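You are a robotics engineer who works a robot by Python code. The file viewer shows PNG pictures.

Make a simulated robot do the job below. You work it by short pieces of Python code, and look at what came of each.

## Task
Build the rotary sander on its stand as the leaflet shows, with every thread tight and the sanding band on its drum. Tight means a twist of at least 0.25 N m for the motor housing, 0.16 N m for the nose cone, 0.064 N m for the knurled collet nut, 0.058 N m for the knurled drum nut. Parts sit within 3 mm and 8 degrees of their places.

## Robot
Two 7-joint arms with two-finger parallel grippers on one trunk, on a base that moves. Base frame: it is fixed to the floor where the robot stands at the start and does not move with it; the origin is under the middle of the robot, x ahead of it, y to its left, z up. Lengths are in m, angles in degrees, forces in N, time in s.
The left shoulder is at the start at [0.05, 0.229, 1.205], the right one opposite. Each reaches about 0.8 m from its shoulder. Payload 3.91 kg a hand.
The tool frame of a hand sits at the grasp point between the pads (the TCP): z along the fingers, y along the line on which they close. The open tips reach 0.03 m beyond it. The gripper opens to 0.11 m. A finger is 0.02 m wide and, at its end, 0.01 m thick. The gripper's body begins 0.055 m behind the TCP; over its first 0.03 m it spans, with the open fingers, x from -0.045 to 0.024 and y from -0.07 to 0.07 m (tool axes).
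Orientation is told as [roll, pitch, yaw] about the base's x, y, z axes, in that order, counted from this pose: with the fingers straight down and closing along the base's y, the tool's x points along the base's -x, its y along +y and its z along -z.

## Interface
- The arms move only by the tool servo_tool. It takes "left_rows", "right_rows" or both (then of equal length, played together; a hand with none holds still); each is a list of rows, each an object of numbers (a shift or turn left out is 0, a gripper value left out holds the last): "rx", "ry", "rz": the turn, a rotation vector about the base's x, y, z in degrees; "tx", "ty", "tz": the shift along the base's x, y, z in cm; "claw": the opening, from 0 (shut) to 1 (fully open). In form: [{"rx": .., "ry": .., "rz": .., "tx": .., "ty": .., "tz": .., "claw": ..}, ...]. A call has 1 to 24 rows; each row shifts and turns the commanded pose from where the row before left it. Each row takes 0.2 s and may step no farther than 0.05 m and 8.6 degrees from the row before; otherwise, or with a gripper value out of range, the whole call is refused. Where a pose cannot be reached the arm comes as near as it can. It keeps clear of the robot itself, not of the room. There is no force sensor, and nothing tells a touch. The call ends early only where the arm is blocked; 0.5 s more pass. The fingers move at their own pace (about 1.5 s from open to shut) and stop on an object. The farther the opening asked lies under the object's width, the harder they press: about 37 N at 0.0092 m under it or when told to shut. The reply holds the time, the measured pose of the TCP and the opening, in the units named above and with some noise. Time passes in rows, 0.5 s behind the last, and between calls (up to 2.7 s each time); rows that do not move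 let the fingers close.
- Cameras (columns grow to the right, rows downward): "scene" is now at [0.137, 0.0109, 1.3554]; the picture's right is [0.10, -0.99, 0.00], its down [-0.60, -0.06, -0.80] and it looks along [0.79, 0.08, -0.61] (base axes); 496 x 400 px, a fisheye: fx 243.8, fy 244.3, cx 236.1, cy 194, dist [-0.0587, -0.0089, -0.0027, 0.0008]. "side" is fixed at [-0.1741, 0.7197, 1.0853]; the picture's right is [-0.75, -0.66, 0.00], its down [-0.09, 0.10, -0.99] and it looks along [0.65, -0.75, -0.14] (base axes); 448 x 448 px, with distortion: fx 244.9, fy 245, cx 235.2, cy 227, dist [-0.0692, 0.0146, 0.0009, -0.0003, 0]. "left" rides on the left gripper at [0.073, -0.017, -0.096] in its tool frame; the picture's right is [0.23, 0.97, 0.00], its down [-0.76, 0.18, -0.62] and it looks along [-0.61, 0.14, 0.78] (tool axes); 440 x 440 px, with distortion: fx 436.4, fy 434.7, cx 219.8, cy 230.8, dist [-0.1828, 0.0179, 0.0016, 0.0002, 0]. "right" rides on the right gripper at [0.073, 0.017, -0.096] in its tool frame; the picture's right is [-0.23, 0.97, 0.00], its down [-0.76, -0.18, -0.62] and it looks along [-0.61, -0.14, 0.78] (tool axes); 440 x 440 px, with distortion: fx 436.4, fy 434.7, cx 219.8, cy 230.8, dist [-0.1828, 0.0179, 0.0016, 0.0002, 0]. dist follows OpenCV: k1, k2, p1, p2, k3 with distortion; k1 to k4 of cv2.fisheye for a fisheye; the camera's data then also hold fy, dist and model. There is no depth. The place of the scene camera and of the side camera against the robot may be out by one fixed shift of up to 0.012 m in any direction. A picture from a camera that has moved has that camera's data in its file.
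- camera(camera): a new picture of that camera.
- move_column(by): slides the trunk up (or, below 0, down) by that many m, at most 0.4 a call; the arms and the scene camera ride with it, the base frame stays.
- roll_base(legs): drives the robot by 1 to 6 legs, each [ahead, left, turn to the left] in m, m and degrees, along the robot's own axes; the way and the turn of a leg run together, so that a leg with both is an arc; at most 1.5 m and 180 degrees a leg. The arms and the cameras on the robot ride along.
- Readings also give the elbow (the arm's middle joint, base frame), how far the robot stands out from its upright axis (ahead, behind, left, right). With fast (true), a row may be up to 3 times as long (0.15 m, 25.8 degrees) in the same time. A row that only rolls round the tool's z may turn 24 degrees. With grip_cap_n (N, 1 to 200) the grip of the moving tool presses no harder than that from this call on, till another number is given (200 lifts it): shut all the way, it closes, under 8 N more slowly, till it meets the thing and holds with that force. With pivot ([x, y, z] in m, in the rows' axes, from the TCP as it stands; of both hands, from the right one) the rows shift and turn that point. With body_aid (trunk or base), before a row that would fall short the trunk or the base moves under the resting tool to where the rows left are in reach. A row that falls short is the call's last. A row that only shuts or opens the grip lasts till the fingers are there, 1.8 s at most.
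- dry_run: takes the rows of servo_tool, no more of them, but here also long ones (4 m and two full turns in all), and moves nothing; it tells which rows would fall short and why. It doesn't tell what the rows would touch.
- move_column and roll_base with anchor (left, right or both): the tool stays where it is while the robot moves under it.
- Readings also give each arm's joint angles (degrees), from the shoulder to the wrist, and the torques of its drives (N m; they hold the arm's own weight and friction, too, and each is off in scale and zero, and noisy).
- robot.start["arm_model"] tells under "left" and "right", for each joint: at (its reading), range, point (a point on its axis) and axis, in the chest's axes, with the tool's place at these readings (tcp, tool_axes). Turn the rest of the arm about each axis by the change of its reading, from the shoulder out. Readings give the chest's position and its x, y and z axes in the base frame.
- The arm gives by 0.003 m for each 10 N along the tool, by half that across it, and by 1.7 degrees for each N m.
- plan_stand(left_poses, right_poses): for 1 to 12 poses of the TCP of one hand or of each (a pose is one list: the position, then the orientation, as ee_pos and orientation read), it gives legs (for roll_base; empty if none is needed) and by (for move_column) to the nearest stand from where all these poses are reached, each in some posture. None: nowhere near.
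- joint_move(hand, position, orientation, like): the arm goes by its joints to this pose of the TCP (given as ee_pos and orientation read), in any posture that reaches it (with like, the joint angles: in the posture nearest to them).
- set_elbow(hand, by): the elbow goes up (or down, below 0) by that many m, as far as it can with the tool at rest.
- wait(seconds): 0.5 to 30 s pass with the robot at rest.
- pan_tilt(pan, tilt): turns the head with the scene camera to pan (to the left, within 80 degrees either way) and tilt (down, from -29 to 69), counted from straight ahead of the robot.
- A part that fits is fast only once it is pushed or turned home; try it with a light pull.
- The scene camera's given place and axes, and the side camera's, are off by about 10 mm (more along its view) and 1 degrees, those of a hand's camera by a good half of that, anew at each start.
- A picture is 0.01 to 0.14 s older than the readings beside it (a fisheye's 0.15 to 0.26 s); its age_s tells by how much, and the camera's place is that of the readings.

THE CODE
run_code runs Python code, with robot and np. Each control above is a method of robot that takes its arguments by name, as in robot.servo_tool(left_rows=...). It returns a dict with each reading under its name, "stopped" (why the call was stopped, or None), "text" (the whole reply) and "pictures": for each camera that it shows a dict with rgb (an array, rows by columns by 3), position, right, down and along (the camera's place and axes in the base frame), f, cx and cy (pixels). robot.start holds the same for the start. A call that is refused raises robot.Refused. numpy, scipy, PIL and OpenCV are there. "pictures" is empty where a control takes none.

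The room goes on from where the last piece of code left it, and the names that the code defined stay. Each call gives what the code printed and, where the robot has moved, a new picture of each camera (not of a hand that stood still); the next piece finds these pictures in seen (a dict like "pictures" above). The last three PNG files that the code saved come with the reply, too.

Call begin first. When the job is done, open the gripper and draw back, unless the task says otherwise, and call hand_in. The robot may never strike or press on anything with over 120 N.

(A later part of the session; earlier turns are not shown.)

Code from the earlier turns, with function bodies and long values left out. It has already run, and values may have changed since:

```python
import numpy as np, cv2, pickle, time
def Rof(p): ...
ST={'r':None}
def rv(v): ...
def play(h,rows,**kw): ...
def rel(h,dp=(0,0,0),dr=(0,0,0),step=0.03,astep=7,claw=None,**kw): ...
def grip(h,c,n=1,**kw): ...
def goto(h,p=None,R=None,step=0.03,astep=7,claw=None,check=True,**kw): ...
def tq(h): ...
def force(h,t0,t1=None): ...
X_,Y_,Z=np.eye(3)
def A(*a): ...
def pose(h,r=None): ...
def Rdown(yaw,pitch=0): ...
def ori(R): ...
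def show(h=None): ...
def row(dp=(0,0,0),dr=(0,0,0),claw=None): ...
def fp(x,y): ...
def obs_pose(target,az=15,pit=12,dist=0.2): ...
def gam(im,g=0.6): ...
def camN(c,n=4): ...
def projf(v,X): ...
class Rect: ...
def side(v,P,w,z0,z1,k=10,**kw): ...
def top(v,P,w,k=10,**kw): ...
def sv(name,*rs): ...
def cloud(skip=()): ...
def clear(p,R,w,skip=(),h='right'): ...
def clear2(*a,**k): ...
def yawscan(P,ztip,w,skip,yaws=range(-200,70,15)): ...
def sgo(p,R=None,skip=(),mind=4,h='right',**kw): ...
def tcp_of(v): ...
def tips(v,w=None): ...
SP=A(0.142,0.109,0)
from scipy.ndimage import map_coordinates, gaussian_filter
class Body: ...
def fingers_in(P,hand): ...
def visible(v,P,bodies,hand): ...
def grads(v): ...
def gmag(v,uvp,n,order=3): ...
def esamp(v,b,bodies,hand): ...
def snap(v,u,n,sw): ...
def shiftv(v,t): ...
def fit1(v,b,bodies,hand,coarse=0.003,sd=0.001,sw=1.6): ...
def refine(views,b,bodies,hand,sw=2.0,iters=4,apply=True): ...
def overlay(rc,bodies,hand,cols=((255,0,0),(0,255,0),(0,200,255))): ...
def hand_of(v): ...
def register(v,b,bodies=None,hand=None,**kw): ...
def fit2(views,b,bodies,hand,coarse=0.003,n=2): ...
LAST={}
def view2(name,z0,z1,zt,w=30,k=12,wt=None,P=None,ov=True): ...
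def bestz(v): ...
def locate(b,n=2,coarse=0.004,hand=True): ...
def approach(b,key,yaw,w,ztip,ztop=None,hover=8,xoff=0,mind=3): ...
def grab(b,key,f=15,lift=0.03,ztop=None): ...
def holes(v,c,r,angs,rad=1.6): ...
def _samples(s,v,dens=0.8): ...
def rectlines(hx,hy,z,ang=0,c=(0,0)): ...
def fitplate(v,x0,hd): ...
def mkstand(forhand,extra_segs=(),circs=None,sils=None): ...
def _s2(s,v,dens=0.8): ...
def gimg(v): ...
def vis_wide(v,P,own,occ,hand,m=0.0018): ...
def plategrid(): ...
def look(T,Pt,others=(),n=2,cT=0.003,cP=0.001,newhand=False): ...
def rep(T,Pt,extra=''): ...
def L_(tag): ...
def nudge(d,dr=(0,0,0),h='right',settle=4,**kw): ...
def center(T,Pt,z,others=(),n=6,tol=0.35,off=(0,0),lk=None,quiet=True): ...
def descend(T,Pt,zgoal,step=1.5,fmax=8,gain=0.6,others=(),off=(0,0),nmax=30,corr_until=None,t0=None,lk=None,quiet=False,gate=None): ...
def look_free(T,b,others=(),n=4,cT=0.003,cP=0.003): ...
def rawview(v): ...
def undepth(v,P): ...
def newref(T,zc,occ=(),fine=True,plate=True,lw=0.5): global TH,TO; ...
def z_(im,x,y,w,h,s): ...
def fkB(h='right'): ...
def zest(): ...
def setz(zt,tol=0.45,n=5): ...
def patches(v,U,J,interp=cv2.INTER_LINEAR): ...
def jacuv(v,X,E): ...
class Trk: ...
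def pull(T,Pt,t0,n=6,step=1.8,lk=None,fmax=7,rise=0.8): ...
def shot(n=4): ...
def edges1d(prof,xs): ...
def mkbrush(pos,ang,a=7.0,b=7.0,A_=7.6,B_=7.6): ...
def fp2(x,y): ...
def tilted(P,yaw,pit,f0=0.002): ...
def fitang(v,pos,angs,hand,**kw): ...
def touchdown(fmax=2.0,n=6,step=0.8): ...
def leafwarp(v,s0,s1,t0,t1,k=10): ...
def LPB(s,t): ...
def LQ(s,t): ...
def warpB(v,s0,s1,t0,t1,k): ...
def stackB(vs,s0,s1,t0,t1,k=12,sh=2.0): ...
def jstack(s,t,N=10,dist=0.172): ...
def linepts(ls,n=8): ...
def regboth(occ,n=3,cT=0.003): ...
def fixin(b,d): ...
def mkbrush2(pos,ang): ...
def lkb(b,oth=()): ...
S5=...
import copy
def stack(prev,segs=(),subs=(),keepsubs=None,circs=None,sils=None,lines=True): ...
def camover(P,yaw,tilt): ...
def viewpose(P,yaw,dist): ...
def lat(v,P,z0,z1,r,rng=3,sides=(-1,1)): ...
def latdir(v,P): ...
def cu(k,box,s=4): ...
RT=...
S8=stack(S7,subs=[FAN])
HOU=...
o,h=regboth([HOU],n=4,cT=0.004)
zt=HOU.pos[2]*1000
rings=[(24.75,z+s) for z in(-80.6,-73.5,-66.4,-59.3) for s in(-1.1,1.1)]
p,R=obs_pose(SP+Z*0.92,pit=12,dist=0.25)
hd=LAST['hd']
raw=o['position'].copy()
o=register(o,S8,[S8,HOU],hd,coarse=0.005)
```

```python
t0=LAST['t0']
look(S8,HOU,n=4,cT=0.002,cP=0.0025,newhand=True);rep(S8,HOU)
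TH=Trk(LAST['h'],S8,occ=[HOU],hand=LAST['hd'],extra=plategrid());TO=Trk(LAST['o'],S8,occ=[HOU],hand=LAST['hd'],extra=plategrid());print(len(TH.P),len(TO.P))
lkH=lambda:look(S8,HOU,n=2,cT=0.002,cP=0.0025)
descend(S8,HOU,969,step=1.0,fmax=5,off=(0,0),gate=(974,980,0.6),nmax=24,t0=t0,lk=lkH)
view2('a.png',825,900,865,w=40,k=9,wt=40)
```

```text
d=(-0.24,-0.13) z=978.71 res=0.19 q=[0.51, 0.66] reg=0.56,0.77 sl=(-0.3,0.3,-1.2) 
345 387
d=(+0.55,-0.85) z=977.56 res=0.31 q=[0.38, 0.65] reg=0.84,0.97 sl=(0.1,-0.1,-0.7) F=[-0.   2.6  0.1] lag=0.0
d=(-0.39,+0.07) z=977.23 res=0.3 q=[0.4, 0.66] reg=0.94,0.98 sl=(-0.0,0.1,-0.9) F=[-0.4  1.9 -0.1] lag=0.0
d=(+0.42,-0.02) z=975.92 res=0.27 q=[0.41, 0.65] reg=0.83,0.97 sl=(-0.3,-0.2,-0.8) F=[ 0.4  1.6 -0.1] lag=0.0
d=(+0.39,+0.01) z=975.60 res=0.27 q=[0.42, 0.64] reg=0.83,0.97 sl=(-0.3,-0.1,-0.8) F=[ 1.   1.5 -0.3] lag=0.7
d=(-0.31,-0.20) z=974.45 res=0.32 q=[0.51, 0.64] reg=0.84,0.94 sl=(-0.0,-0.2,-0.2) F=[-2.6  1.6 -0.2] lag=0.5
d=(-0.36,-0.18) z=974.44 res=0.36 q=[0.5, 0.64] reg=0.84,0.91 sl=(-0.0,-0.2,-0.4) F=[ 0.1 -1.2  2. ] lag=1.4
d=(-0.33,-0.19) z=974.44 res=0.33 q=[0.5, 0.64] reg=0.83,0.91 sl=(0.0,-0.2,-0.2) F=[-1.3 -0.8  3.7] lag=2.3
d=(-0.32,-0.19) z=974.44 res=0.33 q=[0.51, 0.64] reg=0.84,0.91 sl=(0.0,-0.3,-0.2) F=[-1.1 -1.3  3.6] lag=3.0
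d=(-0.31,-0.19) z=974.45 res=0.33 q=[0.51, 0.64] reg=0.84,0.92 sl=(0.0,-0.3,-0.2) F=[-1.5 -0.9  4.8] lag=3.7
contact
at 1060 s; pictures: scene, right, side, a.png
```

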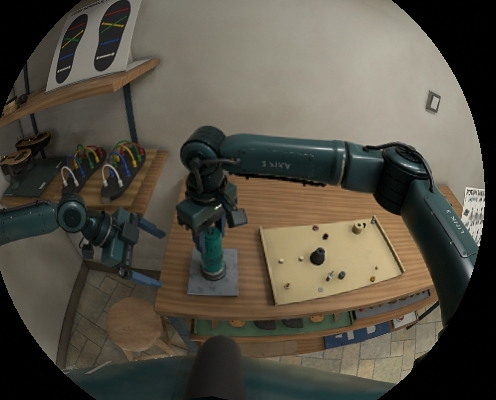

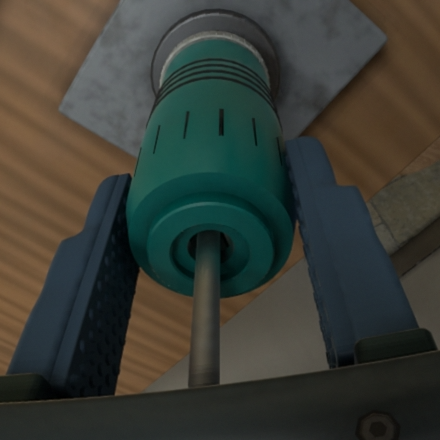

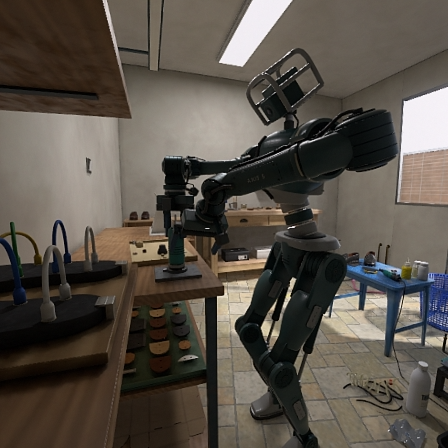

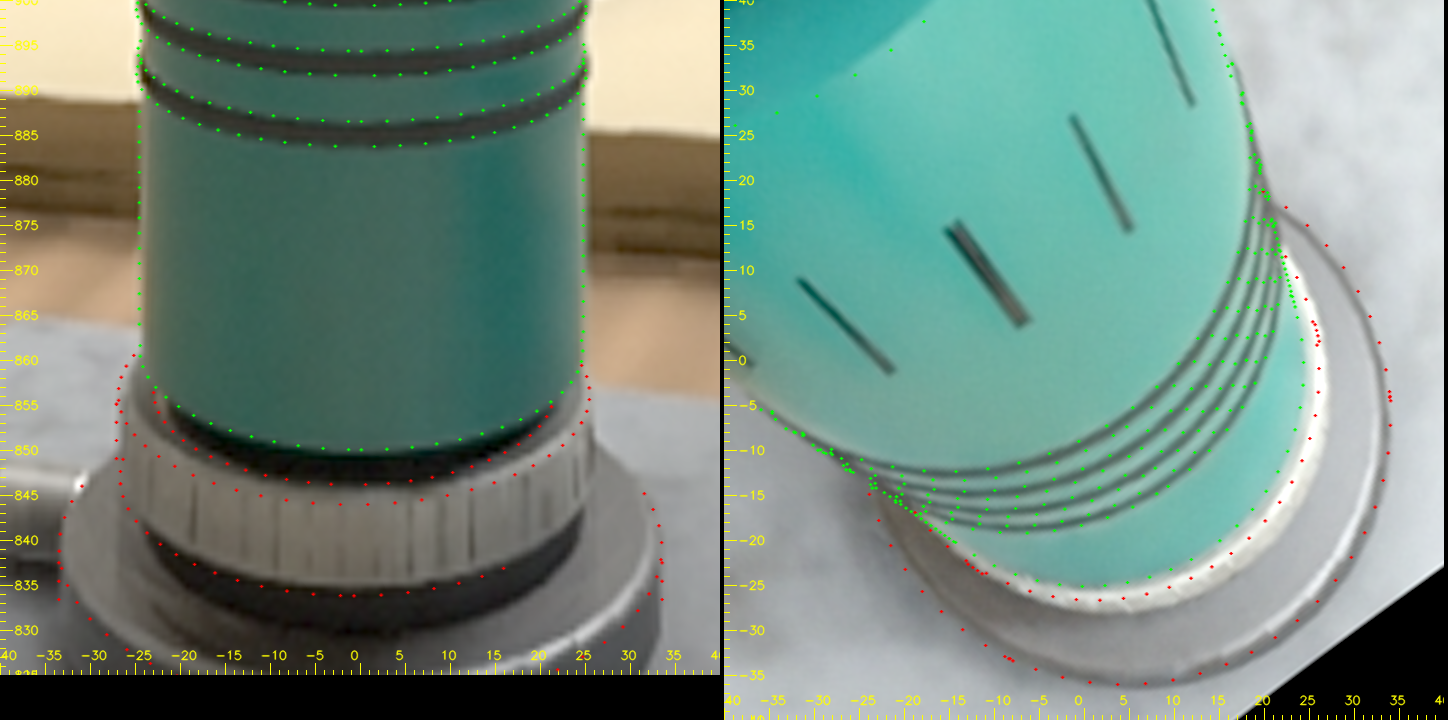

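```python
src='''
def obsfit(b,T,n=2,coarse=0.0025,occ=()):
    o=camN('left',n);hd=(*pose('right'),ST['r']['right_gripper_width'])
    if np.linalg.norm(o['position']-LAST['oraw'])<0.0035: LAST['oraw']=o['position'].copy();o=shiftv(o,LAST['opos']-o['position']);co=0.0012
    else: LAST['oraw']=o['position'].copy();co=0.004
    o=TO.reg(o,[b]+list(occ),hd,coarse=co,sd=0.0004);LAST['opos']=o['position'].copy()
    b.pos[:2]=SP[:2]+getattr(b,'ax',np.zeros(3))[:2]
    t,rms,q,H=fit1(o,b,[T,b]+list(occ),hd,coarse=coarse,sd=0.0002)
    a=b.pos+t-o['position'];a/=np.linalg.norm(a);t=t-a*(t[:2]@a[:2])/(a[:2]@a[:2])
    b.pos=b.pos+t;LAST.update(o=o,hd=hd,bodies=[T,b]+list(occ))
    return b.pos[2]*1000,(b.pos-SP)[:2]@latdir(o,SP)*1000,round(q,2),o['reg']
def yawof(h='right'):
    q7=ST['r'][h+'_joint angles'][6];y=ori(pose(h)[1])[2];g=-104-q7
    return y+360*np.round((g-y)/360)
def twist(deg,dz=0,axt=(0,0),step=7.5,settle=0,dxy=(0,0),**kw):
    """turn the right hand by deg (+ = clockwise from above) about the axis at axt (mm, tool x,y); dz mm down"""
    p,R=pose('right');e=-(R@A(axt[0],axt[1],0))/1000;n=max(1,int(np.ceil(abs(deg)/step-1e-9)));rows=[]
    for i in range(n):
        e2=rv(-Z*deg/n)@e;rows.append(row(e2-e-Z*dz/1000/n+A(dxy[0],dxy[1],0)/1000/n,-Z*deg/n));e=e2
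    return play('right',rows+[row()]*settle,**kw)
'''
open('lib14.py','w').write(src);exec(src)
nudge(Z*0.001,grip_cap_n=10)
print(obsfit(HOU,S8),tq('right')[6],np.round(-force('right',t0),2))
for i in range(5):
    twist(15,0.1,axt=(-0.5,0));z,l,q,rg=obsfit(HOU,S8)
    print(f'yaw {yawof():.1f} z={z:.2f} lat={l:.2f} q={q} reg={rg[2]} T7={tq("right")[6]:.2f} F={np.round(-force("right",t0)[:3],1)} tcp={np.round((pose("right")[0]-SP)*1000,1)}')
    if tq('right')[6]>0.4: break
sv('a.png',side(LAST['o'],SP,40,825,975,6))
```

```text
(np.float64(974.2111979111429), np.float64(0.3946313670273188), 0.63, (array([ 0.01,  0.01, -0.03]), 360, np.float64(0.92))) 0.11 [-1.49 -0.64  5.33 -0.18  0.02 -0.06]
yaw 35.5 z=974.12 lat=0.43 q=0.64 reg=0.91 T7=0.22 F=[-1.3 -0.4  3.7] tcp=[ -0.3   1.2 972.1]
yaw 20.4 z=974.05 lat=0.42 q=0.64 reg=0.91 T7=0.22 F=[-0.1 -1.5  4. ] tcp=[ -0.4   1.2 972. ]
yaw 5.5 z=973.96 lat=0.41 q=0.66 reg=0.91 T7=0.23 F=[-0.8 -0.5  5.3] tcp=[ -0.4   1.2 971.9]
yaw -9.8 z=973.89 lat=0.43 q=0.66 reg=0.91 T7=0.22 F=[-0.3 -0.7  5.1] tcp=[ -0.5   1.3 971.8]
yaw -24.6 z=973.84 lat=0.30 q=0.62 reg=0.91 T7=0.22 F=[ 0.9 -2.2  7.3] tcp=[ -0.4   1.1 970.3]
at 1065 s; pictures: scene, right, side, a.png
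```

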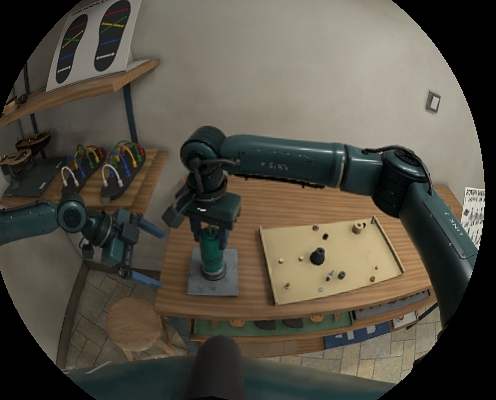

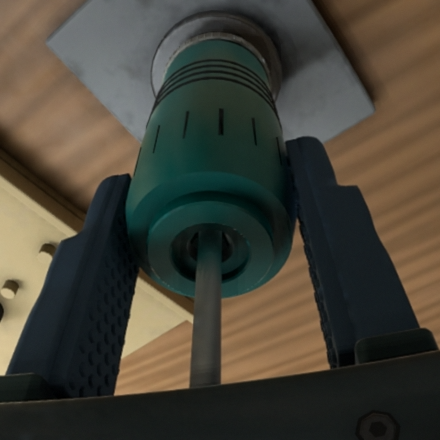

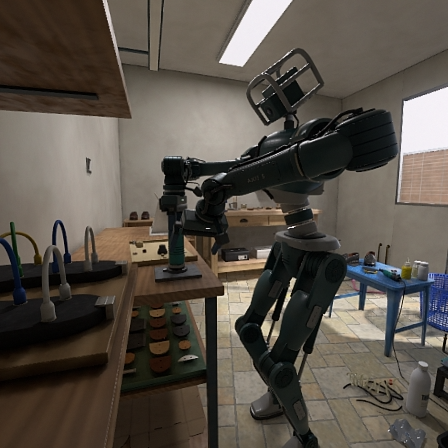

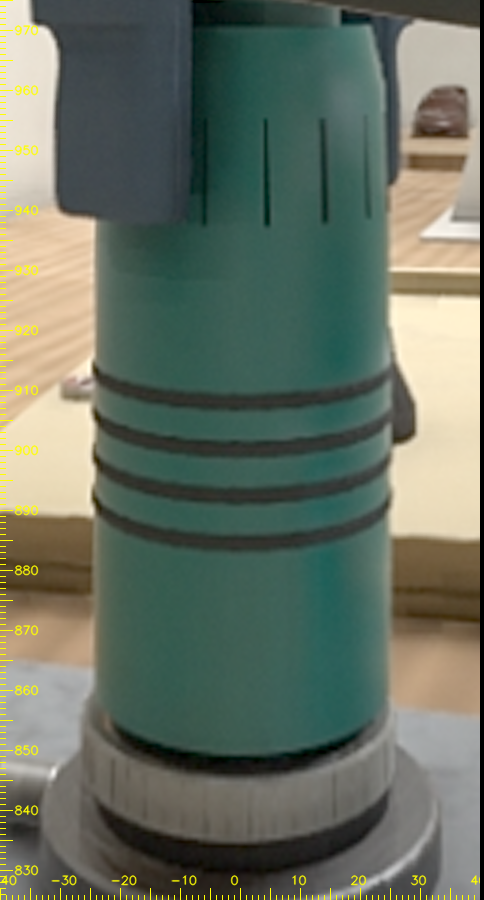

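```python
def stroke(b,T,pitch,axt,yend=-250,deg=15,tmax=0.34,t0=None,fz=(2,6),coarse=0.0025,occ=()):
    out=[]
    while yawof()-deg>yend:
        F=-force('right',t0)[:3] if t0 is not None else np.zeros(3)
        dz=pitch*deg/360+(0.25 if F[2]<fz[0] else -0.25 if F[2]>fz[1] else 0)*(t0 is not None)
        r=twist(deg,dz,axt=axt);z,l,q,rg=obsfit(b,T,coarse=coarse,occ=occ);T7=tq('right')[6]
        F=-force('right',t0)[:3] if t0 is not None else np.zeros(3)
        print(f'yaw {yawof():.1f} z={z:.2f} lat={l:.2f} q={q} reg={rg[2]} {np.round(rg[0][:2],1)} T7={T7:.2f} F={np.round(F,1)} tcp={np.round((pose("right")[0]-SP)*1000,1)}')
        if r.get('stopped'): return 'stopped'
        if T7>tmax: return 'torque'
    return 'end'
print(stroke(HOU,S8,2.0,(-0.5,0),t0=t0));show('right')
sv('a.png',side(LAST['o'],SP,40,825,975,6))
```

```text
yaw -39.5 z=973.78 lat=0.32 q=0.59 reg=0.91 [ 0.1 -0. ] T7=0.22 F=[ 2.  -2.6  6. ] tcp=[ -0.3   1.2 970.1]
yaw -54.7 z=973.74 lat=0.37 q=0.6 reg=0.91 [ 0.  -0.2] T7=0.22 F=[ 1.2 -0.5  6. ] tcp=[ -0.3   1.1 970. ]
yaw -69.8 z=973.64 lat=0.37 q=0.59 reg=0.91 [-0.  0.] T7=0.22 F=[ 1.8 -1.1  5.9] tcp=[ -0.2   1.2 969.9]
yaw -84.7 z=973.54 lat=0.34 q=0.59 reg=0.92 [-0. -0.] T7=0.21 F=[ 0.8 -0.1  5.6] tcp=[ -0.2   1.2 969.8]
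yaw -99.7 z=973.44 lat=0.29 q=0.6 reg=0.9 [0.  0.1] T7=0.20 F=[ 1.5 -2.3  4.3] tcp=[ -1.1   1.2 971.3]
yaw -114.8 z=973.39 lat=0.33 q=0.6 reg=0.9 [ 0.1 -0.3] T7=0.20 F=[ 3.9 -2.3  4.6] tcp=[ -1.2   1.2 971.2]
yaw -129.9 z=973.32 lat=0.34 q=0.6 reg=0.9 [-0.1  0.3] T7=0.23 F=[ 4.5 -1.3  6.2] tcp=[ -1.2   1.2 971.1]
yaw -144.7 z=973.27 lat=0.29 q=0.61 reg=0.9 [0.2 0.2] T7=0.21 F=[ 0.8 -2.9  4.3] tcp=[ -1.2   1.2 971. ]
yaw -159.6 z=973.20 lat=0.34 q=0.61 reg=0.9 [ 0.2 -0.1] T7=0.22 F=[-1.1 -1.6  3.5] tcp=[ -1.3   1.3 970.9]
yaw -174.6 z=973.15 lat=0.35 q=0.63 reg=0.88 [ 0.1 -0.3] T7=0.21 F=[-2.1 -0.   1.4] tcp=[ -1.2   1.2 970.8]
yaw -189.5 z=973.02 lat=0.34 q=0.63 reg=0.89 [-0.1  0.1] T7=0.24 F=[-0.7 -1.   3.4] tcp=[  0.4   1.1 970.3]
yaw -204.7 z=972.96 lat=0.34 q=0.62 reg=0.9 [-0.   0.1] T7=0.20 F=[-1.1  0.8  2.9] tcp=[  0.4   1.  970.1]
yaw -219.4 z=972.85 lat=0.33 q=0.6 reg=0.89 [ 0.1 -0.2] T7=0.18 F=[-1.8  0.1  1.7] tcp=[  0.4   1.1 970. ]
yaw -234.6 z=972.70 lat=0.32 q=0.56 reg=0.91 [-0.2  0.1] T7=0.21 F=[-1.8 -0.3  3.5] tcp=[  0.5   1.2 969.9]
yaw -249.6 z=972.57 lat=0.31 q=0.57 reg=0.91 [ 0.4 -0.2] T7=0.21 F=[-1.4  2.8  3.4] tcp=[ -1.3   1.3 968.8]
end
right [140.7 110.3 968.8] [  0.1  -0.5 110.4] w 0.0464 q [  78    7  -84   84 -102   93  145] el [0.43 0.02 1.15]
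at 1076 s; pictures: scene, right, side, a.png
```

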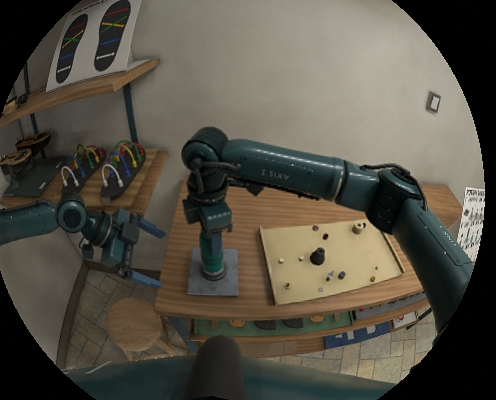

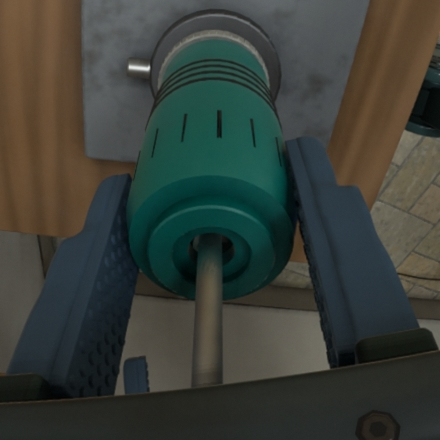

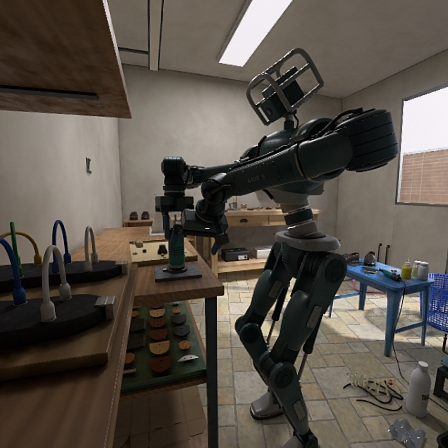

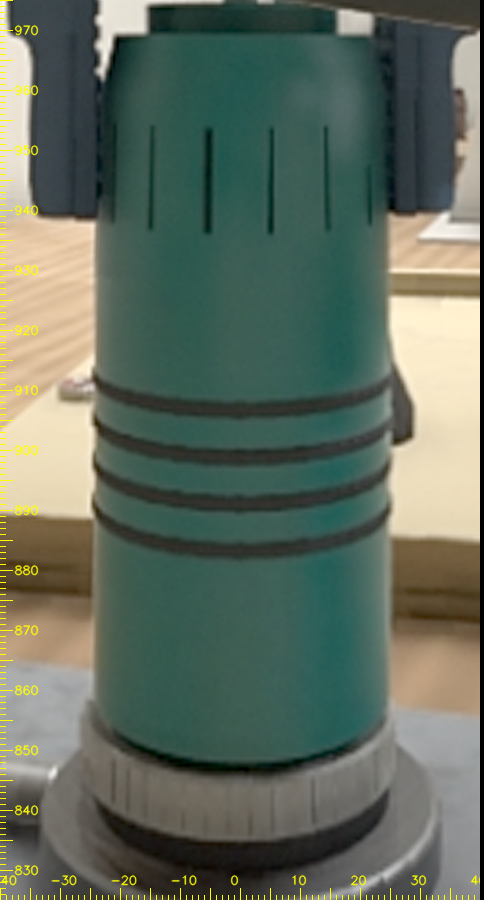

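```python
def rewind(w,yaw=50,up=2.0,axt=(0,0),f=10,down=0):
    if up: nudge(Z*up/1000,settle=1)
    grip('right',w/110)
    d=yawof()-yaw
    r=twist(d,0,axt=axt,step=8.3) if np.any(axt) else play('right',[row(dr=-Z*d/np.ceil(abs(d)/20))]*int(np.ceil(abs(d)/20)))
    nudge((0,0,0),settle=2)
rewind(60,50,up=2.5,axt=(-0.5,0))
show('right')
h=camN('right',3);b=copy.deepcopy(HOU);h=locate(b,coarse=0.002);p,R=tcp_of(h);print('in tool',np.round(R.T@(b.pos-p)*1000,2),b.q)
print(obsfit(HOU,S8))
```

```text
right [141.8 113.3 970.7] [ 0.2 -0.1 50.2] w 0.0603 q [  86    7  -93   83  -93   86 -154] el [0.43 0.02 1.18]
in tool [ 0.89  2.92 -1.68] 0.23
(np.float64(972.5921662395068), np.float64(0.2756370699381678), 0.6, (array([-0.16, -0.25,  0.07]), 315, np.float64(0.94)))
at 1085 s; pictures: scene, right, side
```

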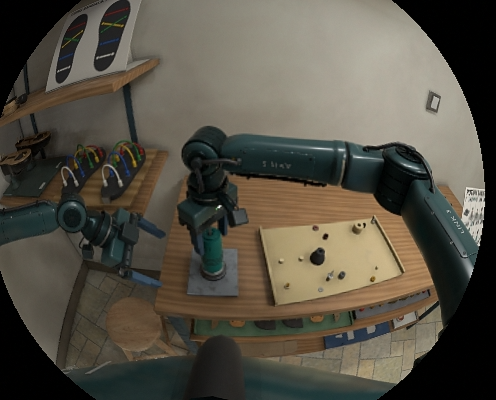

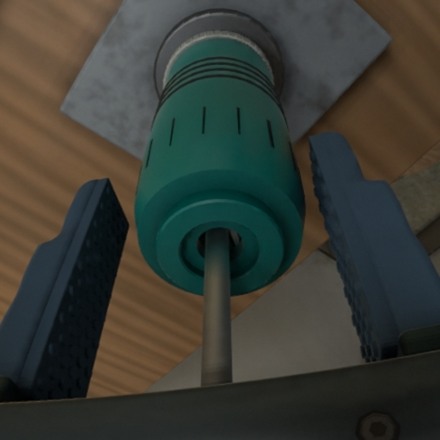

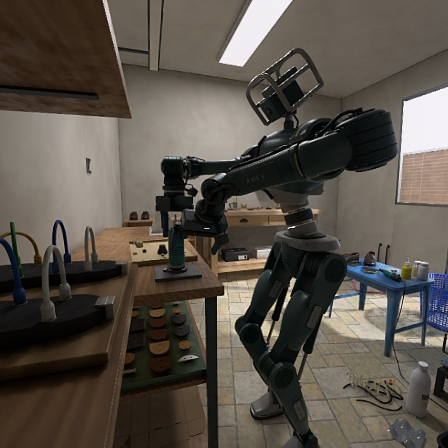

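```python
def recenter(T,b,n=4,tol=0.6,dz=0):
    for i in range(n):
        pos=b.pos.copy();ih=b.inhand;b.inhand=None
        o,h=regboth([b],n=2);b.inhand=ih
        fit2([h,o],b,[T,b],LAST['hd'],coarse=0.0012);e=b.pos-(h['position']+Rof(h)@ih)+Z*dz/1000
        print('recenter',np.round(e*1000,2),b.q,b.res,h['reg'][2],round(b.pos[2]*1000,2))
        if np.linalg.norm(e[:2])<tol/1000 and abs(e[2])<0.001: break
        if i<n-1: nudge(e*(1 if i==0 else 0.7))
    LAST['bodies']=[T,b]
recenter(S8,HOU,dz=0.5)
```

```text
recenter [-1.4  -2.11  0.55] [0.49, 0.59] 0.14 0.77 972.71
recenter [-0.26  0.06  0.34] [0.5, 0.59] 0.23 0.81 972.74
at 1087 s; pictures: scene, side
```

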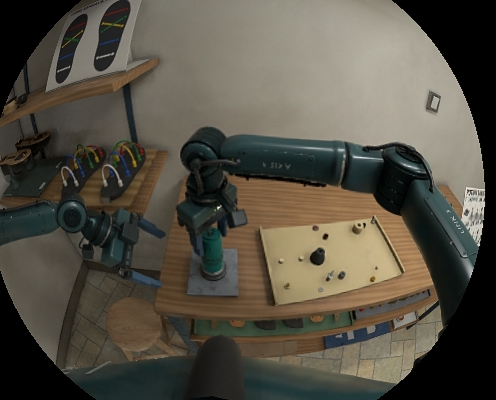

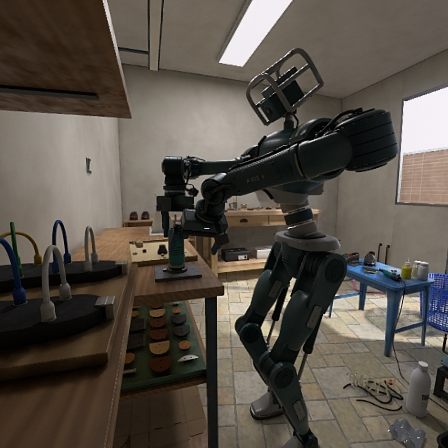

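```python
t0=tq('right');grip('right',0.0,grip_cap_n=10);print(ST['r']['right_gripper_width'],np.round(-force('right',t0),1))
nudge(-Z*0.001,settle=1)
print(stroke(HOU,S8,2.0,(-0.5,0),t0=t0,fz=(1,5),tmax=0.30));show('right')
sv('a.png',side(LAST['o'],SP,40,825,975,6))
```

```text
0.0465 [-1.1  0.2  0.2 -0.  -0.2  0. ]
yaw 35.4 z=972.48 lat=0.33 q=0.61 reg=0.94 [-0.  -0.1] T7=0.20 F=[-2.7  4.1  2. ] tcp=[ -1.    0.5 971.3]
yaw 20.5 z=972.41 lat=0.29 q=0.61 reg=0.92 [-0.2  0.1] T7=0.23 F=[-1.6  2.3  0.6] tcp=[ -1.2   0.3 971.3]
yaw 5.1 z=972.31 lat=0.32 q=0.64 reg=0.94 [-0.  -0.1] T7=0.23 F=[0.2 4.2 0.3] tcp=[ -1.3   0.3 971.2]
yaw -10.0 z=972.16 lat=0.28 q=0.62 reg=0.93 [0.1 0.2] T7=0.22 F=[-0.8  3.8  3.5] tcp=[ -1.4   0.3 971.1]
yaw -24.9 z=972.06 lat=0.29 q=0.61 reg=0.91 [-0.2  0. ] T7=0.24 F=[-0.9  3.6  2.5] tcp=[ -2.2   0.4 969.9]
yaw -39.9 z=971.97 lat=0.32 q=0.59 reg=0.95 [ 0.2 -0.1] T7=0.20 F=[0.  3.4 1.5] tcp=[ -2.4   0.5 969.7]
yaw -55.0 z=971.92 lat=0.33 q=0.58 reg=0.94 [ 0.1 -0. ] T7=0.21 F=[-1.3  3.7  2.1] tcp=[ -2.4   0.6 969.5]
yaw -69.7 z=971.95 lat=0.33 q=0.57 reg=0.94 [-0.1 -0. ] T7=0.25 F=[1.8 3.9 3.2] tcp=[ -2.5   0.7 969.4]
yaw -84.8 z=971.82 lat=0.33 q=0.58 reg=0.94 [-0. -0.] T7=0.23 F=[0.4 5.3 2.4] tcp=[ -2.2   1.5 967.6]
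yaw -100.1 z=971.72 lat=0.33 q=0.58 reg=0.94 [ 0.  -0.1] T7=0.20 F=[2.  3.5 0.9] tcp=[ -2.3   1.7 967.5]
yaw -114.6 z=971.55 lat=0.32 q=0.59 reg=0.91 [ 0.1 -0.1] T7=0.23 F=[-0.6  4.1  0.6] tcp=[ -2.3   1.9 967.4]
yaw -129.7 z=971.52 lat=0.34 q=0.6 reg=0.94 [-0.1  0.2] T7=0.24 F=[-2.   5.7  2.3] tcp=[ -2.2   2.  967.4]
yaw -144.8 z=971.49 lat=0.31 q=0.62 reg=0.94 [-0.  0.] T7=0.21 F=[-1.9  6.2  2.5] tcp=[ -2.1   2.1 967.3]
yaw -159.7 z=971.44 lat=0.34 q=0.63 reg=0.93 [ 0.1 -0. ] T7=0.23 F=[-2.2  6.6  0.5] tcp=[ -1.7   1.9 968.7]
yaw -174.7 z=971.37 lat=0.35 q=0.65 reg=0.93 [-0.1  0.1] T7=0.23 F=[2.2 3.6 2.5] tcp=[ -1.7   2.  968.5]
yaw -190.0 z=971.25 lat=0.29 q=0.63 reg=0.92 [0. 0.] T7=0.21 F=[1.9 3.9 2.2] tcp=[ -1.5   1.9 968.2]
yaw -205.0 z=971.13 lat=0.34 q=0.61 reg=0.92 [0. 0.] T7=0.23 F=[1.1 4.6 3.1] tcp=[ -1.7   0.9 968.4]
yaw -219.8 z=971.03 lat=0.30 q=0.58 reg=0.91 [0.1 0. ] T7=0.23 F=[ 0.3  2.8 -0.3] tcp=[ -1.5   1.  968.2]
yaw -234.7 z=971.00 lat=0.34 q=0.58 reg=0.92 [ 0.1 -0. ] T7=0.25 F=[-0.6  4.   0.1] tcp=[ -1.5   0.8 968.1]
yaw -249.7 z=971.02 lat=0.34 q=0.57 reg=0.91 [-0.  -0.1] T7=0.21 F=[-2.3  7.4  0.1] tcp=[ -1.4   0.7 968. ]
end
right [140.6 109.7 968. ] [ -0.1  -0.1 110.3] w 0.0466 q [  77    7  -83   84 -103   94  145] el [0.43 0.01 1.14]
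at 1103 s; pictures: scene, right, side, a.png
```

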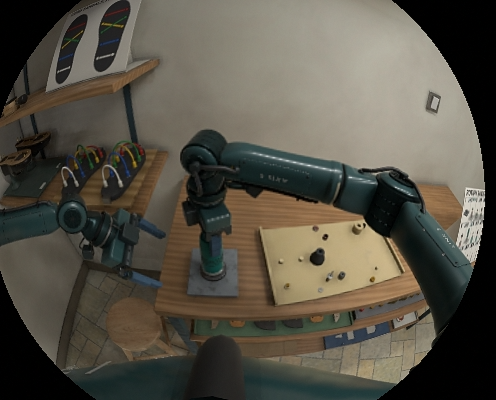

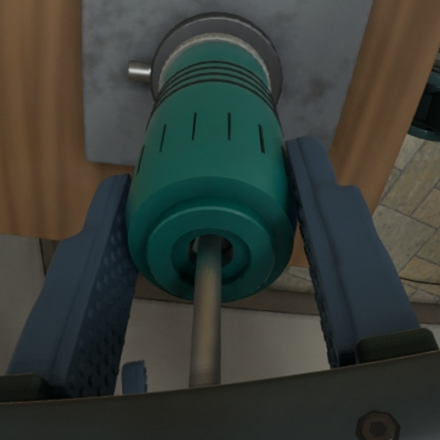

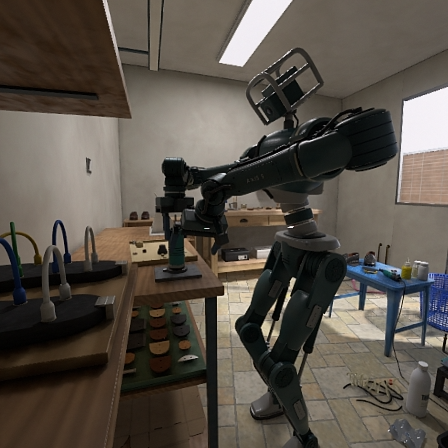

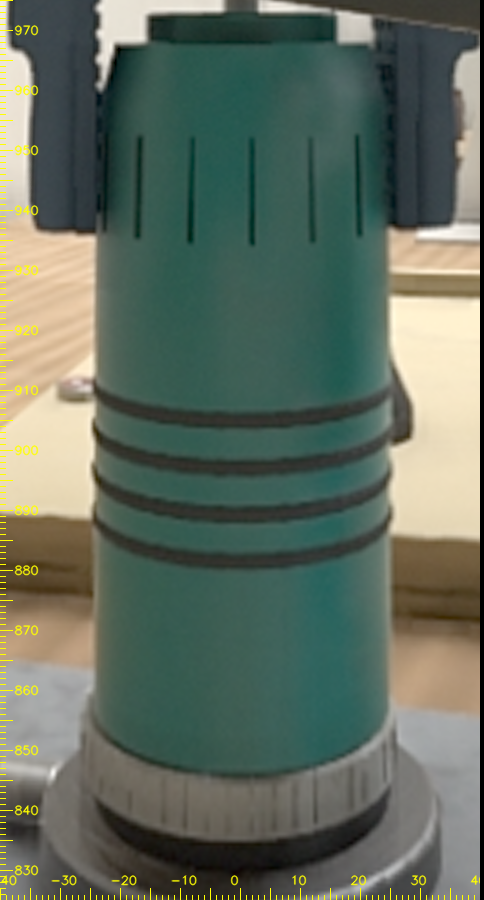

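```python
rewind(60,50,up=2.0,axt=(-0.5,0));recenter(S8,HOU,dz=1.0)
t0=tq('right');grip('right',0.0,grip_cap_n=10);print(ST['r']['right_gripper_width'],np.round(-force('right',t0),1))
nudge(-Z*0.001,settle=1)
print(stroke(HOU,S8,2.0,(-0.5,0),t0=t0,fz=(1,5),tmax=0.30,deg=7.5));show('right')
sv('a.png',side(LAST['o'],SP,40,825,975,6))
```

```text
recenter [-0.67  1.62  0.67] [0.52, 0.58] 0.2 0.79 971.17
recenter [ 0.52 -0.56 -0.19] [0.49, 0.58] 0.24 0.79 971.17
recenter [ 0.37  0.08 -0.42] [0.51, 0.57] 0.27 0.79 971.2
0.0462 [ 1.  -1.   0.3  0.2  0.  -0.1]
yaw 42.7 z=970.91 lat=0.35 q=0.6 reg=0.91 [0.  0.2] T7=0.23 F=[ 0.9 -0.3  2.9] tcp=[ -0.5   1.7 970.5]
yaw 35.2 z=970.88 lat=0.36 q=0.62 reg=0.91 [0. 0.] T7=0.24 F=[0.5 0.7 2.7] tcp=[ -0.6   1.7 970.5]
yaw 27.4 z=970.80 lat=0.36 q=0.61 reg=0.9 [-0.1  0.2] T7=0.24 F=[ 2.8 -3.2  2.8] tcp=[ -0.5   1.7 970.4]
yaw 20.3 z=970.80 lat=0.34 q=0.61 reg=0.9 [-0.2 -0. ] T7=0.21 F=[ 5.  -3.9  3.4] tcp=[ -0.6   1.8 970.4]
yaw 12.6 z=970.74 lat=0.34 q=0.63 reg=0.89 [ 0.1 -0.2] T7=0.21 F=[ 4.7 -1.6  3.4] tcp=[ -0.7   1.7 970.3]
yaw 5.2 z=970.65 lat=0.33 q=0.64 reg=0.89 [-0.  0.] T7=0.21 F=[ 4.4 -0.9  3.1] tcp=[ -0.7   1.7 970.3]
yaw -2.7 z=970.60 lat=0.32 q=0.61 reg=0.89 [-0.1  0.1] T7=0.22 F=[ 4.3 -0.5  5. ] tcp=[ -0.7   1.7 970.2]
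yaw -10.0 z=970.55 lat=0.32 q=0.63 reg=0.9 [ 0.  -0.1] T7=0.21 F=[ 4.7 -1.4  3.1] tcp=[ -0.8   1.7 970.2]
yaw -17.6 z=970.48 lat=0.34 q=0.6 reg=0.89 [-0.2  0.1] T7=0.24 F=[ 7.3 -2.4  3.3] tcp=[ -0.9   1.7 970.1]
yaw -25.0 z=970.41 lat=0.32 q=0.59 reg=0.9 [ 0.  -0.1] T7=0.22 F=[ 7.1 -1.4  3.4] tcp=[ -2.4   0.6 969.4]
yaw -32.7 z=970.38 lat=0.30 q=0.59 reg=0.91 [ 0.2 -0.1] T7=0.21 F=[3.9 0.2 2. ] tcp=[ -2.4   0.6 969.4]
yaw -39.9 z=970.31 lat=0.34 q=0.58 reg=0.9 [-0.1  0.2] T7=0.30 F=[ 4.7 -2.1  2.4] tcp=[ -2.4   0.5 969.3]
yaw -47.6 z=970.33 lat=0.32 q=0.57 reg=0.91 [ 0.2 -0.2] T7=0.33 F=[ 4.5 -0.3  2.6] tcp=[ -2.4   0.6 969.2]
torque
right [139.6 109.6 969.2] [ -0.3  -0.3 -47.6] w 0.0462 q [ 84   6 -92  83 -95  87 -56] el [0.42 0.02 1.18]
at 1124 s; pictures: scene, right, side, a.png
```

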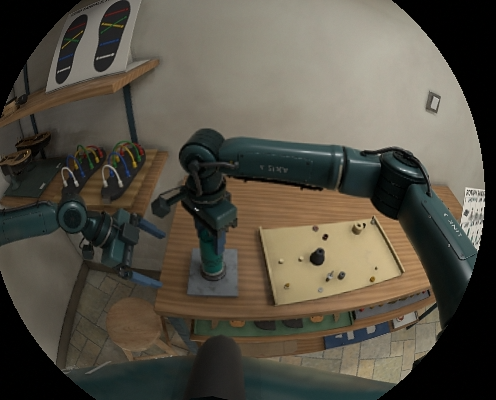

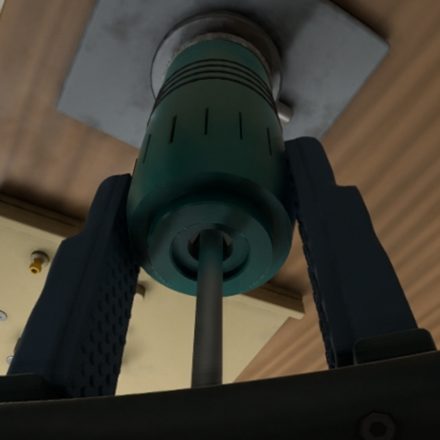

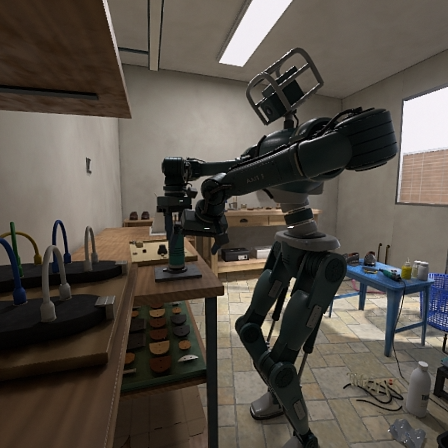

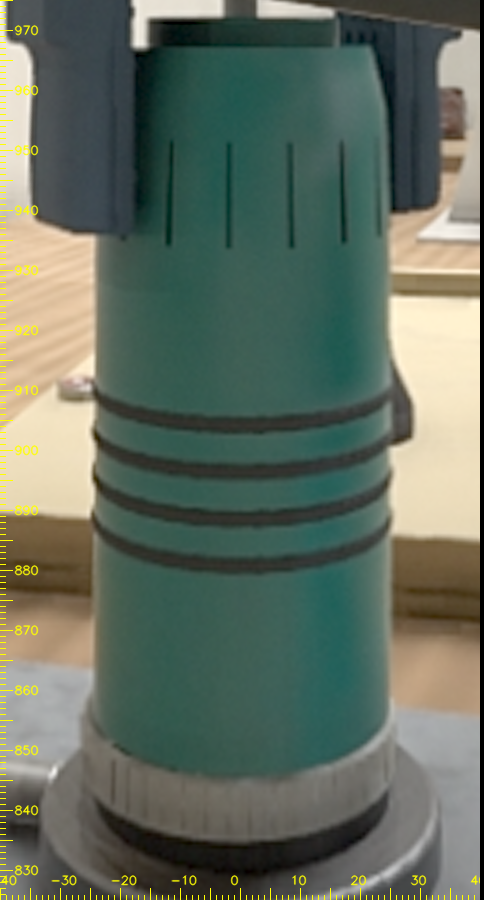

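```python
src='''
def unwrap(v,c,r,z0,z1,half=55,da=0.1):
    d=v['position'][:2]-c[:2];a0=np.arctan2(d[1],d[0]);a=a0+np.radians(np.arange(-half,half,da));z=np.linspace(z0,z1,12)/1000
    X=np.stack(np.broadcast_arrays(c[0]+r/1000*np.cos(a)[None],c[1]+r/1000*np.sin(a)[None],z[:,None]),-1);u=projf(v,X).astype(np.float32)
    p=cv2.remap(gimg(v),u[...,0],u[...,1],cv2.INTER_CUBIC).mean((0,2));return p-gaussian_filter(p,4/da)
def shift1(a,b,da=0.1,rng=12):
    n=int(rng/da);a=np.clip(a,-25,25);b=np.clip(b,-25,25);m=slice(n,len(a)-n)
    s=[np.dot(a[m],np.roll(b,k)[m])/np.linalg.norm(a[m])/np.linalg.norm(np.roll(b,k)[m]) for k in range(-n,n+1)]
    k=int(np.argmax(s));return round((k-n)*da,1),round(s[k],2)
def standrot(v,occ,hd,T=None):
    T=T or TO;X0=T.P+T.b.pos;m=vis_wide(v,X0,T.own,list(occ),hd)&(np.hypot(T.P[:,0],T.P[:,1])>0.036);X0=X0[m];J=np.tile(np.eye(2),(len(X0),1,1));g=np.arange(-6,6.01,0.1);s=[]
    for a in g:
        X=(X0-SP)@rv(Z*a).T+SP;p,_=patches(v,projf(v,X),J,cv2.INTER_CUBIC);s.append((T.w[m]*np.maximum((p*T.ref[m]).sum(1),0)**3).sum()/T.w[m].sum())
    k=int(np.argmax(s));return round(float(g[k]),1),round(float(s[k]),2)
def T7avg(n=3):
    return float(np.mean([play('right',[row()])['right_joint torques'][6] for _ in range(n)]))
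'''
open('lib15.py','w').write(src);exec(src)
grip('right',0.0,grip_cap_n=20)
obsfit(HOU,S8,n=4);u0=unwrap(LAST['o'],SP,23.3,938,949,half=45);y0=yawof();print(standrot(LAST['o'],[HOU],LAST['hd']),tq('right')[6])
tot=0
for i in range(14):
    twist(2,0,axt=(-0.5,0));T7=tq('right')[6];z,l,q,rg=obsfit(HOU,S8);u1=unwrap(LAST['o'],SP,23.3,938,949,half=45);s=shift1(u0,u1,rng=6);tot+=s[0];u0=u1
    sr=standrot(LAST['o'],[HOU],LAST['hd'])
    print(f'hand {y0-yawof():.1f} housing {tot:.1f} ({s[1]}) stand {sr} z={z:.2f} T7={T7:.2f} F={np.round(-force("right",t0)[:3],1)}')
    if T7>0.58 or abs(sr[0])>1.5: break
```

```text
(-0.1, 0.96) 0.22
hand 1.9 housing 1.7 (0.9900000095367432) stand (-0.0, 0.95) z=970.38 T7=0.34 F=[ 6.1 -0.7  2.3]
hand 3.8 housing 3.7 (0.9900000095367432) stand (-0.0, 0.96) z=970.33 T7=0.34 F=[ 4.6 -0.2  1.8]
hand 5.7 housing 5.8 (0.9800000190734863) stand (-0.0, 0.96) z=970.32 T7=0.35 F=[ 4.4 -0.7  1.4]
hand 7.6 housing 7.3 (1.0) stand (-0.0, 0.96) z=970.33 T7=0.36 F=[ 4.1 -0.1  1.6]
hand 9.4 housing 9.2 (1.0) stand (-0.0, 0.95) z=970.33 T7=0.33 F=[ 4.  -1.3  1.7]
hand 11.3 housing 11.7 (0.9900000095367432) stand (-0.0, 0.95) z=970.32 T7=0.38 F=[ 0.6 -0.4  0.8]
hand 13.2 housing 13.8 (0.9900000095367432) stand (-0.0, 0.95) z=970.33 T7=0.40 F=[ 3.2 -1.7  1.9]
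hand 15.3 housing 15.6 (0.9900000095367432) stand (-0.0, 0.95) z=970.30 T7=0.42 F=[ 4.1 -3.6  1.1]
hand 17.5 housing 18.3 (1.0) stand (-0.0, 0.95) z=970.30 T7=0.44 F=[ 4.8 -0.9  3.4]
hand 19.2 housing 19.8 (0.9900000095367432) stand (-0.0, 0.95) z=970.37 T7=0.44 F=[ 4.5 -1.7  3.4]
hand 21.2 housing 21.5 (0.9900000095367432) stand (-0.0, 0.95) z=970.32 T7=0.49 F=[ 4.7 -2.6  3.6]
hand 23.1 housing 23.6 (0.9900000095367432) stand (-0.0, 0.96) z=970.30 T7=0.51 F=[ 5.7 -3.2  1.8]
hand 25.1 housing 25.6 (0.9900000095367432) stand (-0.0, 0.95) z=970.37 T7=0.52 F=[3.6 0.3 1.6]
hand 27.0 housing 27.5 (1.0) stand (-0.0, 0.95) z=970.29 T7=0.56 F=[ 5.3 -0.9  3.1]
at 1131 s; pictures: scene, right, side
```

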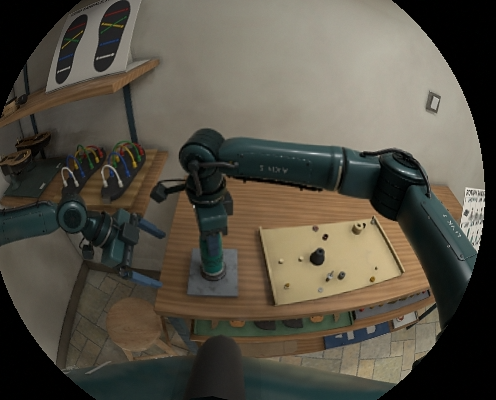

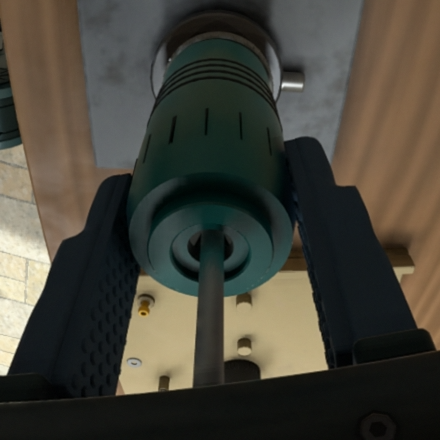

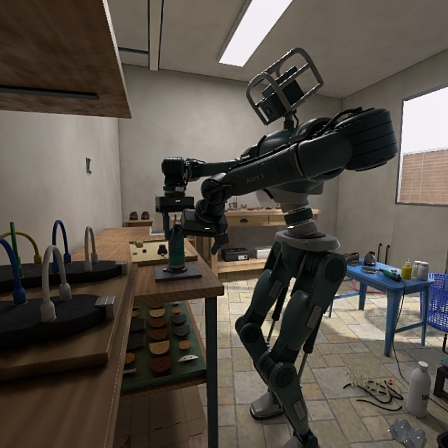

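```python
for i in range(4):
    twist(2,0,axt=(-0.5,0));T7=tq('right')[6];z,l,q,rg=obsfit(HOU,S8);u1=unwrap(LAST['o'],SP,23.3,938,949,half=45);s=shift1(u0,u1,rng=6);tot+=s[0];u0=u1
    sr=standrot(LAST['o'],[HOU],LAST['hd'])
    print(f'hand {y0-yawof():.1f} housing {tot:.1f} ({s[1]:.2f}) stand {sr} z={z:.2f} T7={T7:.2f} F={np.round(-force("right",t0)[:3],1)}')
    if T7>0.60 or abs(sr[0])>1.5: break
print([play('right',[row()])['right_joint torques'][6] for _ in range(3)])
nudge(Z*0.001,settle=1);grip('right',62/110);print(tq('right')[6])
z,l,q,rg=obsfit(HOU,S8,n=4);u1=unwrap(LAST['o'],SP,23.3,938,949,half=45);print(z,shift1(u0,u1,rng=6))
rel('right',Z*0.02,step=0.006);rel('right',Z*0.07,step=0.015)
d=yawof()-50;play('right',[row(dr=-Z*d/7)]*7);goto('right',A(SP[0],SP[1],1.06),Rdown(50));nudge((0,0,0));show('right')
obsfit(HOU,S8,n=4);sv('a.png',overlay(side(LAST['o'],SP,40,825,975,6),[S8,HOU],None))
```

```text
hand 29.0 housing 30.0 (0.99) stand (-0.0, 0.95) z=970.27 T7=0.61 F=[3.6 0.4 0.9]
[0.52, 0.47, 0.43]
0.18
970.1966201373232 (1.0, np.float32(0.98))
right [ 142.1  108.2 1059.1] [-0.1 -0.2 50.1] w 0.0615 q [  91    7  -84   84  -90   96 -153] el [0.43 0.02 1.22]
at 1140 s; pictures: scene, right, side, a.png
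```

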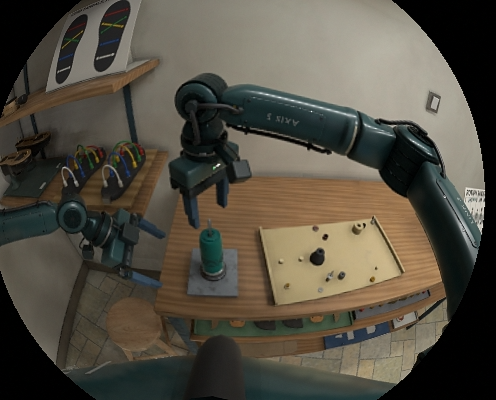

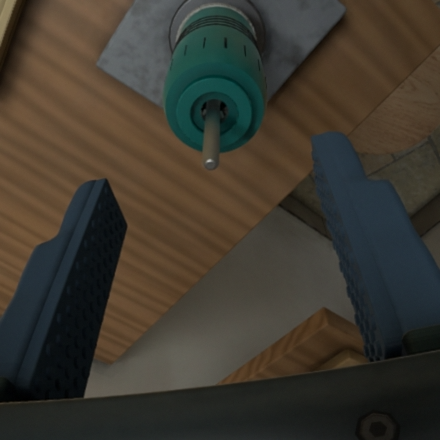

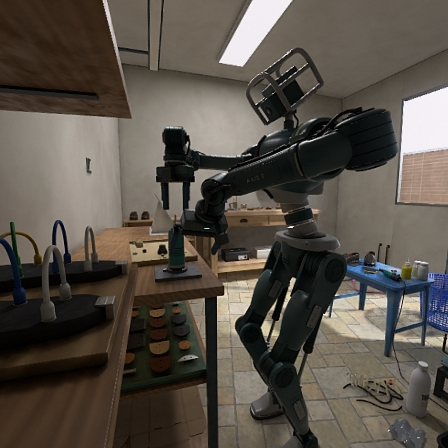

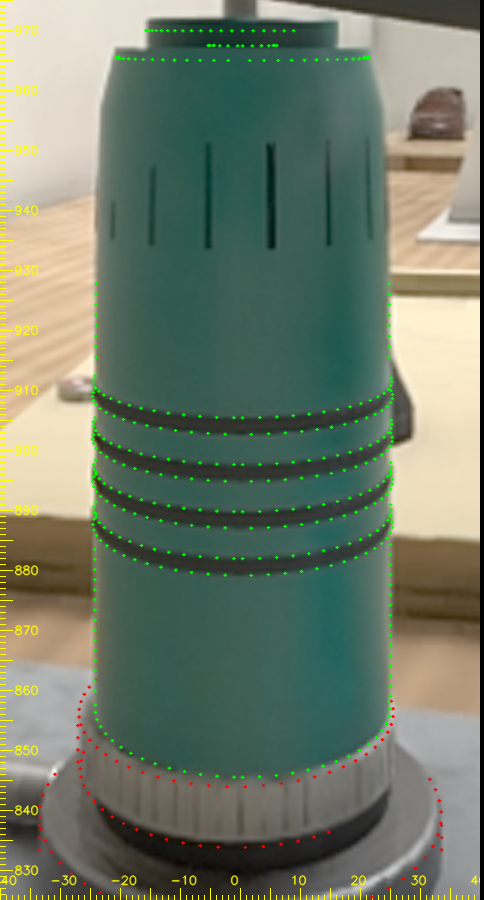

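```python
HOU.pos=SP+A(0.1,-0.3,972.0)/1000
HOU.circs[5:,1]-=1.7;HOU.circs[4,1]=-113.8;HOU.circs[:4]=[(16,0),(9.8,0),(5.7,-2.5),(21,-5)];HOU.sils=np.array([(24.5,-111,-86),(24.3,-57,-44),(16,-4.5,-0.5)])
HOU.segs=[(5.5,16,-5,-2.6),(9.8,16,-2.6,0),(5.5,23.5,-30,-5,21),(0,24.5,-113.8,-30)];HOU.inhand=None
S9=stack(S5,subs=[HOU],keepsubs=[0],circs=S5.circs[2:],sils=S5.sils[1:])
hd=(*pose('right'),ST['r']['right_gripper_width']);o1=LAST['o']
p,R=obs_pose(SP+Z*0.99,pit=15,dist=0.22);goto('left',p,R,step=0.015);nudge((0,0,0),h='left')
o=camN('left',6);h=camN('right',6);raw=o['position'].copy()
h=shiftv(h,(h['tcp'][0]-tcp_of(h)[0])/2+LAST['hb']);RT.pos=SP+Z*1.015
h=register(h,S9,[S9,RT],hand_of(h),coarse=0.004);o=register(o,S9,[S9,RT],hand_of(h),coarse=0.004);print(h['reg'],o['reg'])
LAST.update(o=o,h=h,hd=hand_of(h),bodies=[S9],oraw=raw,opos=o['position'].copy())
bb=S9.subs[1][1];bb.pos=HOU.pos.copy();refine([o1,h,o],bb,[S9,RT],LAST['hd'])
for z0,z1 in[(978,988),(988,998),(1000,1011)]: print(z0,z1,'o',lat(o,SP,z0,z1,2.85),'h',lat(h,SP,z0,z1,2.85))
view2('a.png',900,1025,972,w=30,k=7,wt=24)
```

```text
(array([ 0.49,  0.07, -1.12]), 0.34, 0.35) (array([-0.55,  2.84, -0.74]), 0.26, 0.58)
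hou circs [[15.93, -0.09], [9.9, -0.01], [5.73, -2.75], [21.15, -4.87], [24.46, -113.94], [24.97, -83.18], [25.09, -80.73], [24.9, -76.26], [24.77, -73.89], [24.88, -69.26], [24.64, -66.97], [24.56, -62.45], [24.56, -59.98]] sils [[24.41, -111.0, -86.0], [24.46, -57.0, -44.0], [15.93, -4.5, -0.5]] q [np.float64(0.71), np.float64(0.62), np.float64(0.38), np.float64(0.63), np.float64(0.62), np.float64(0.73), np.float64(0.64), np.float64(0.64), np.float64(0.65), np.float64(0.62), np.float64(0.68), np.float64(0.7), np.float64(0.72), np.float64(0.63), np.float64(0.59), np.float64(0.62)]
978 988 o (-0.05, 2.8) h (0.45, 3.1)
988 998 o (0.05, 2.9) h (0.4, 3.15)
1000 1011 o (0.05, 2.9) h (0.45, 3.1)
at 1142 s; pictures: scene, left, side, a.png
```

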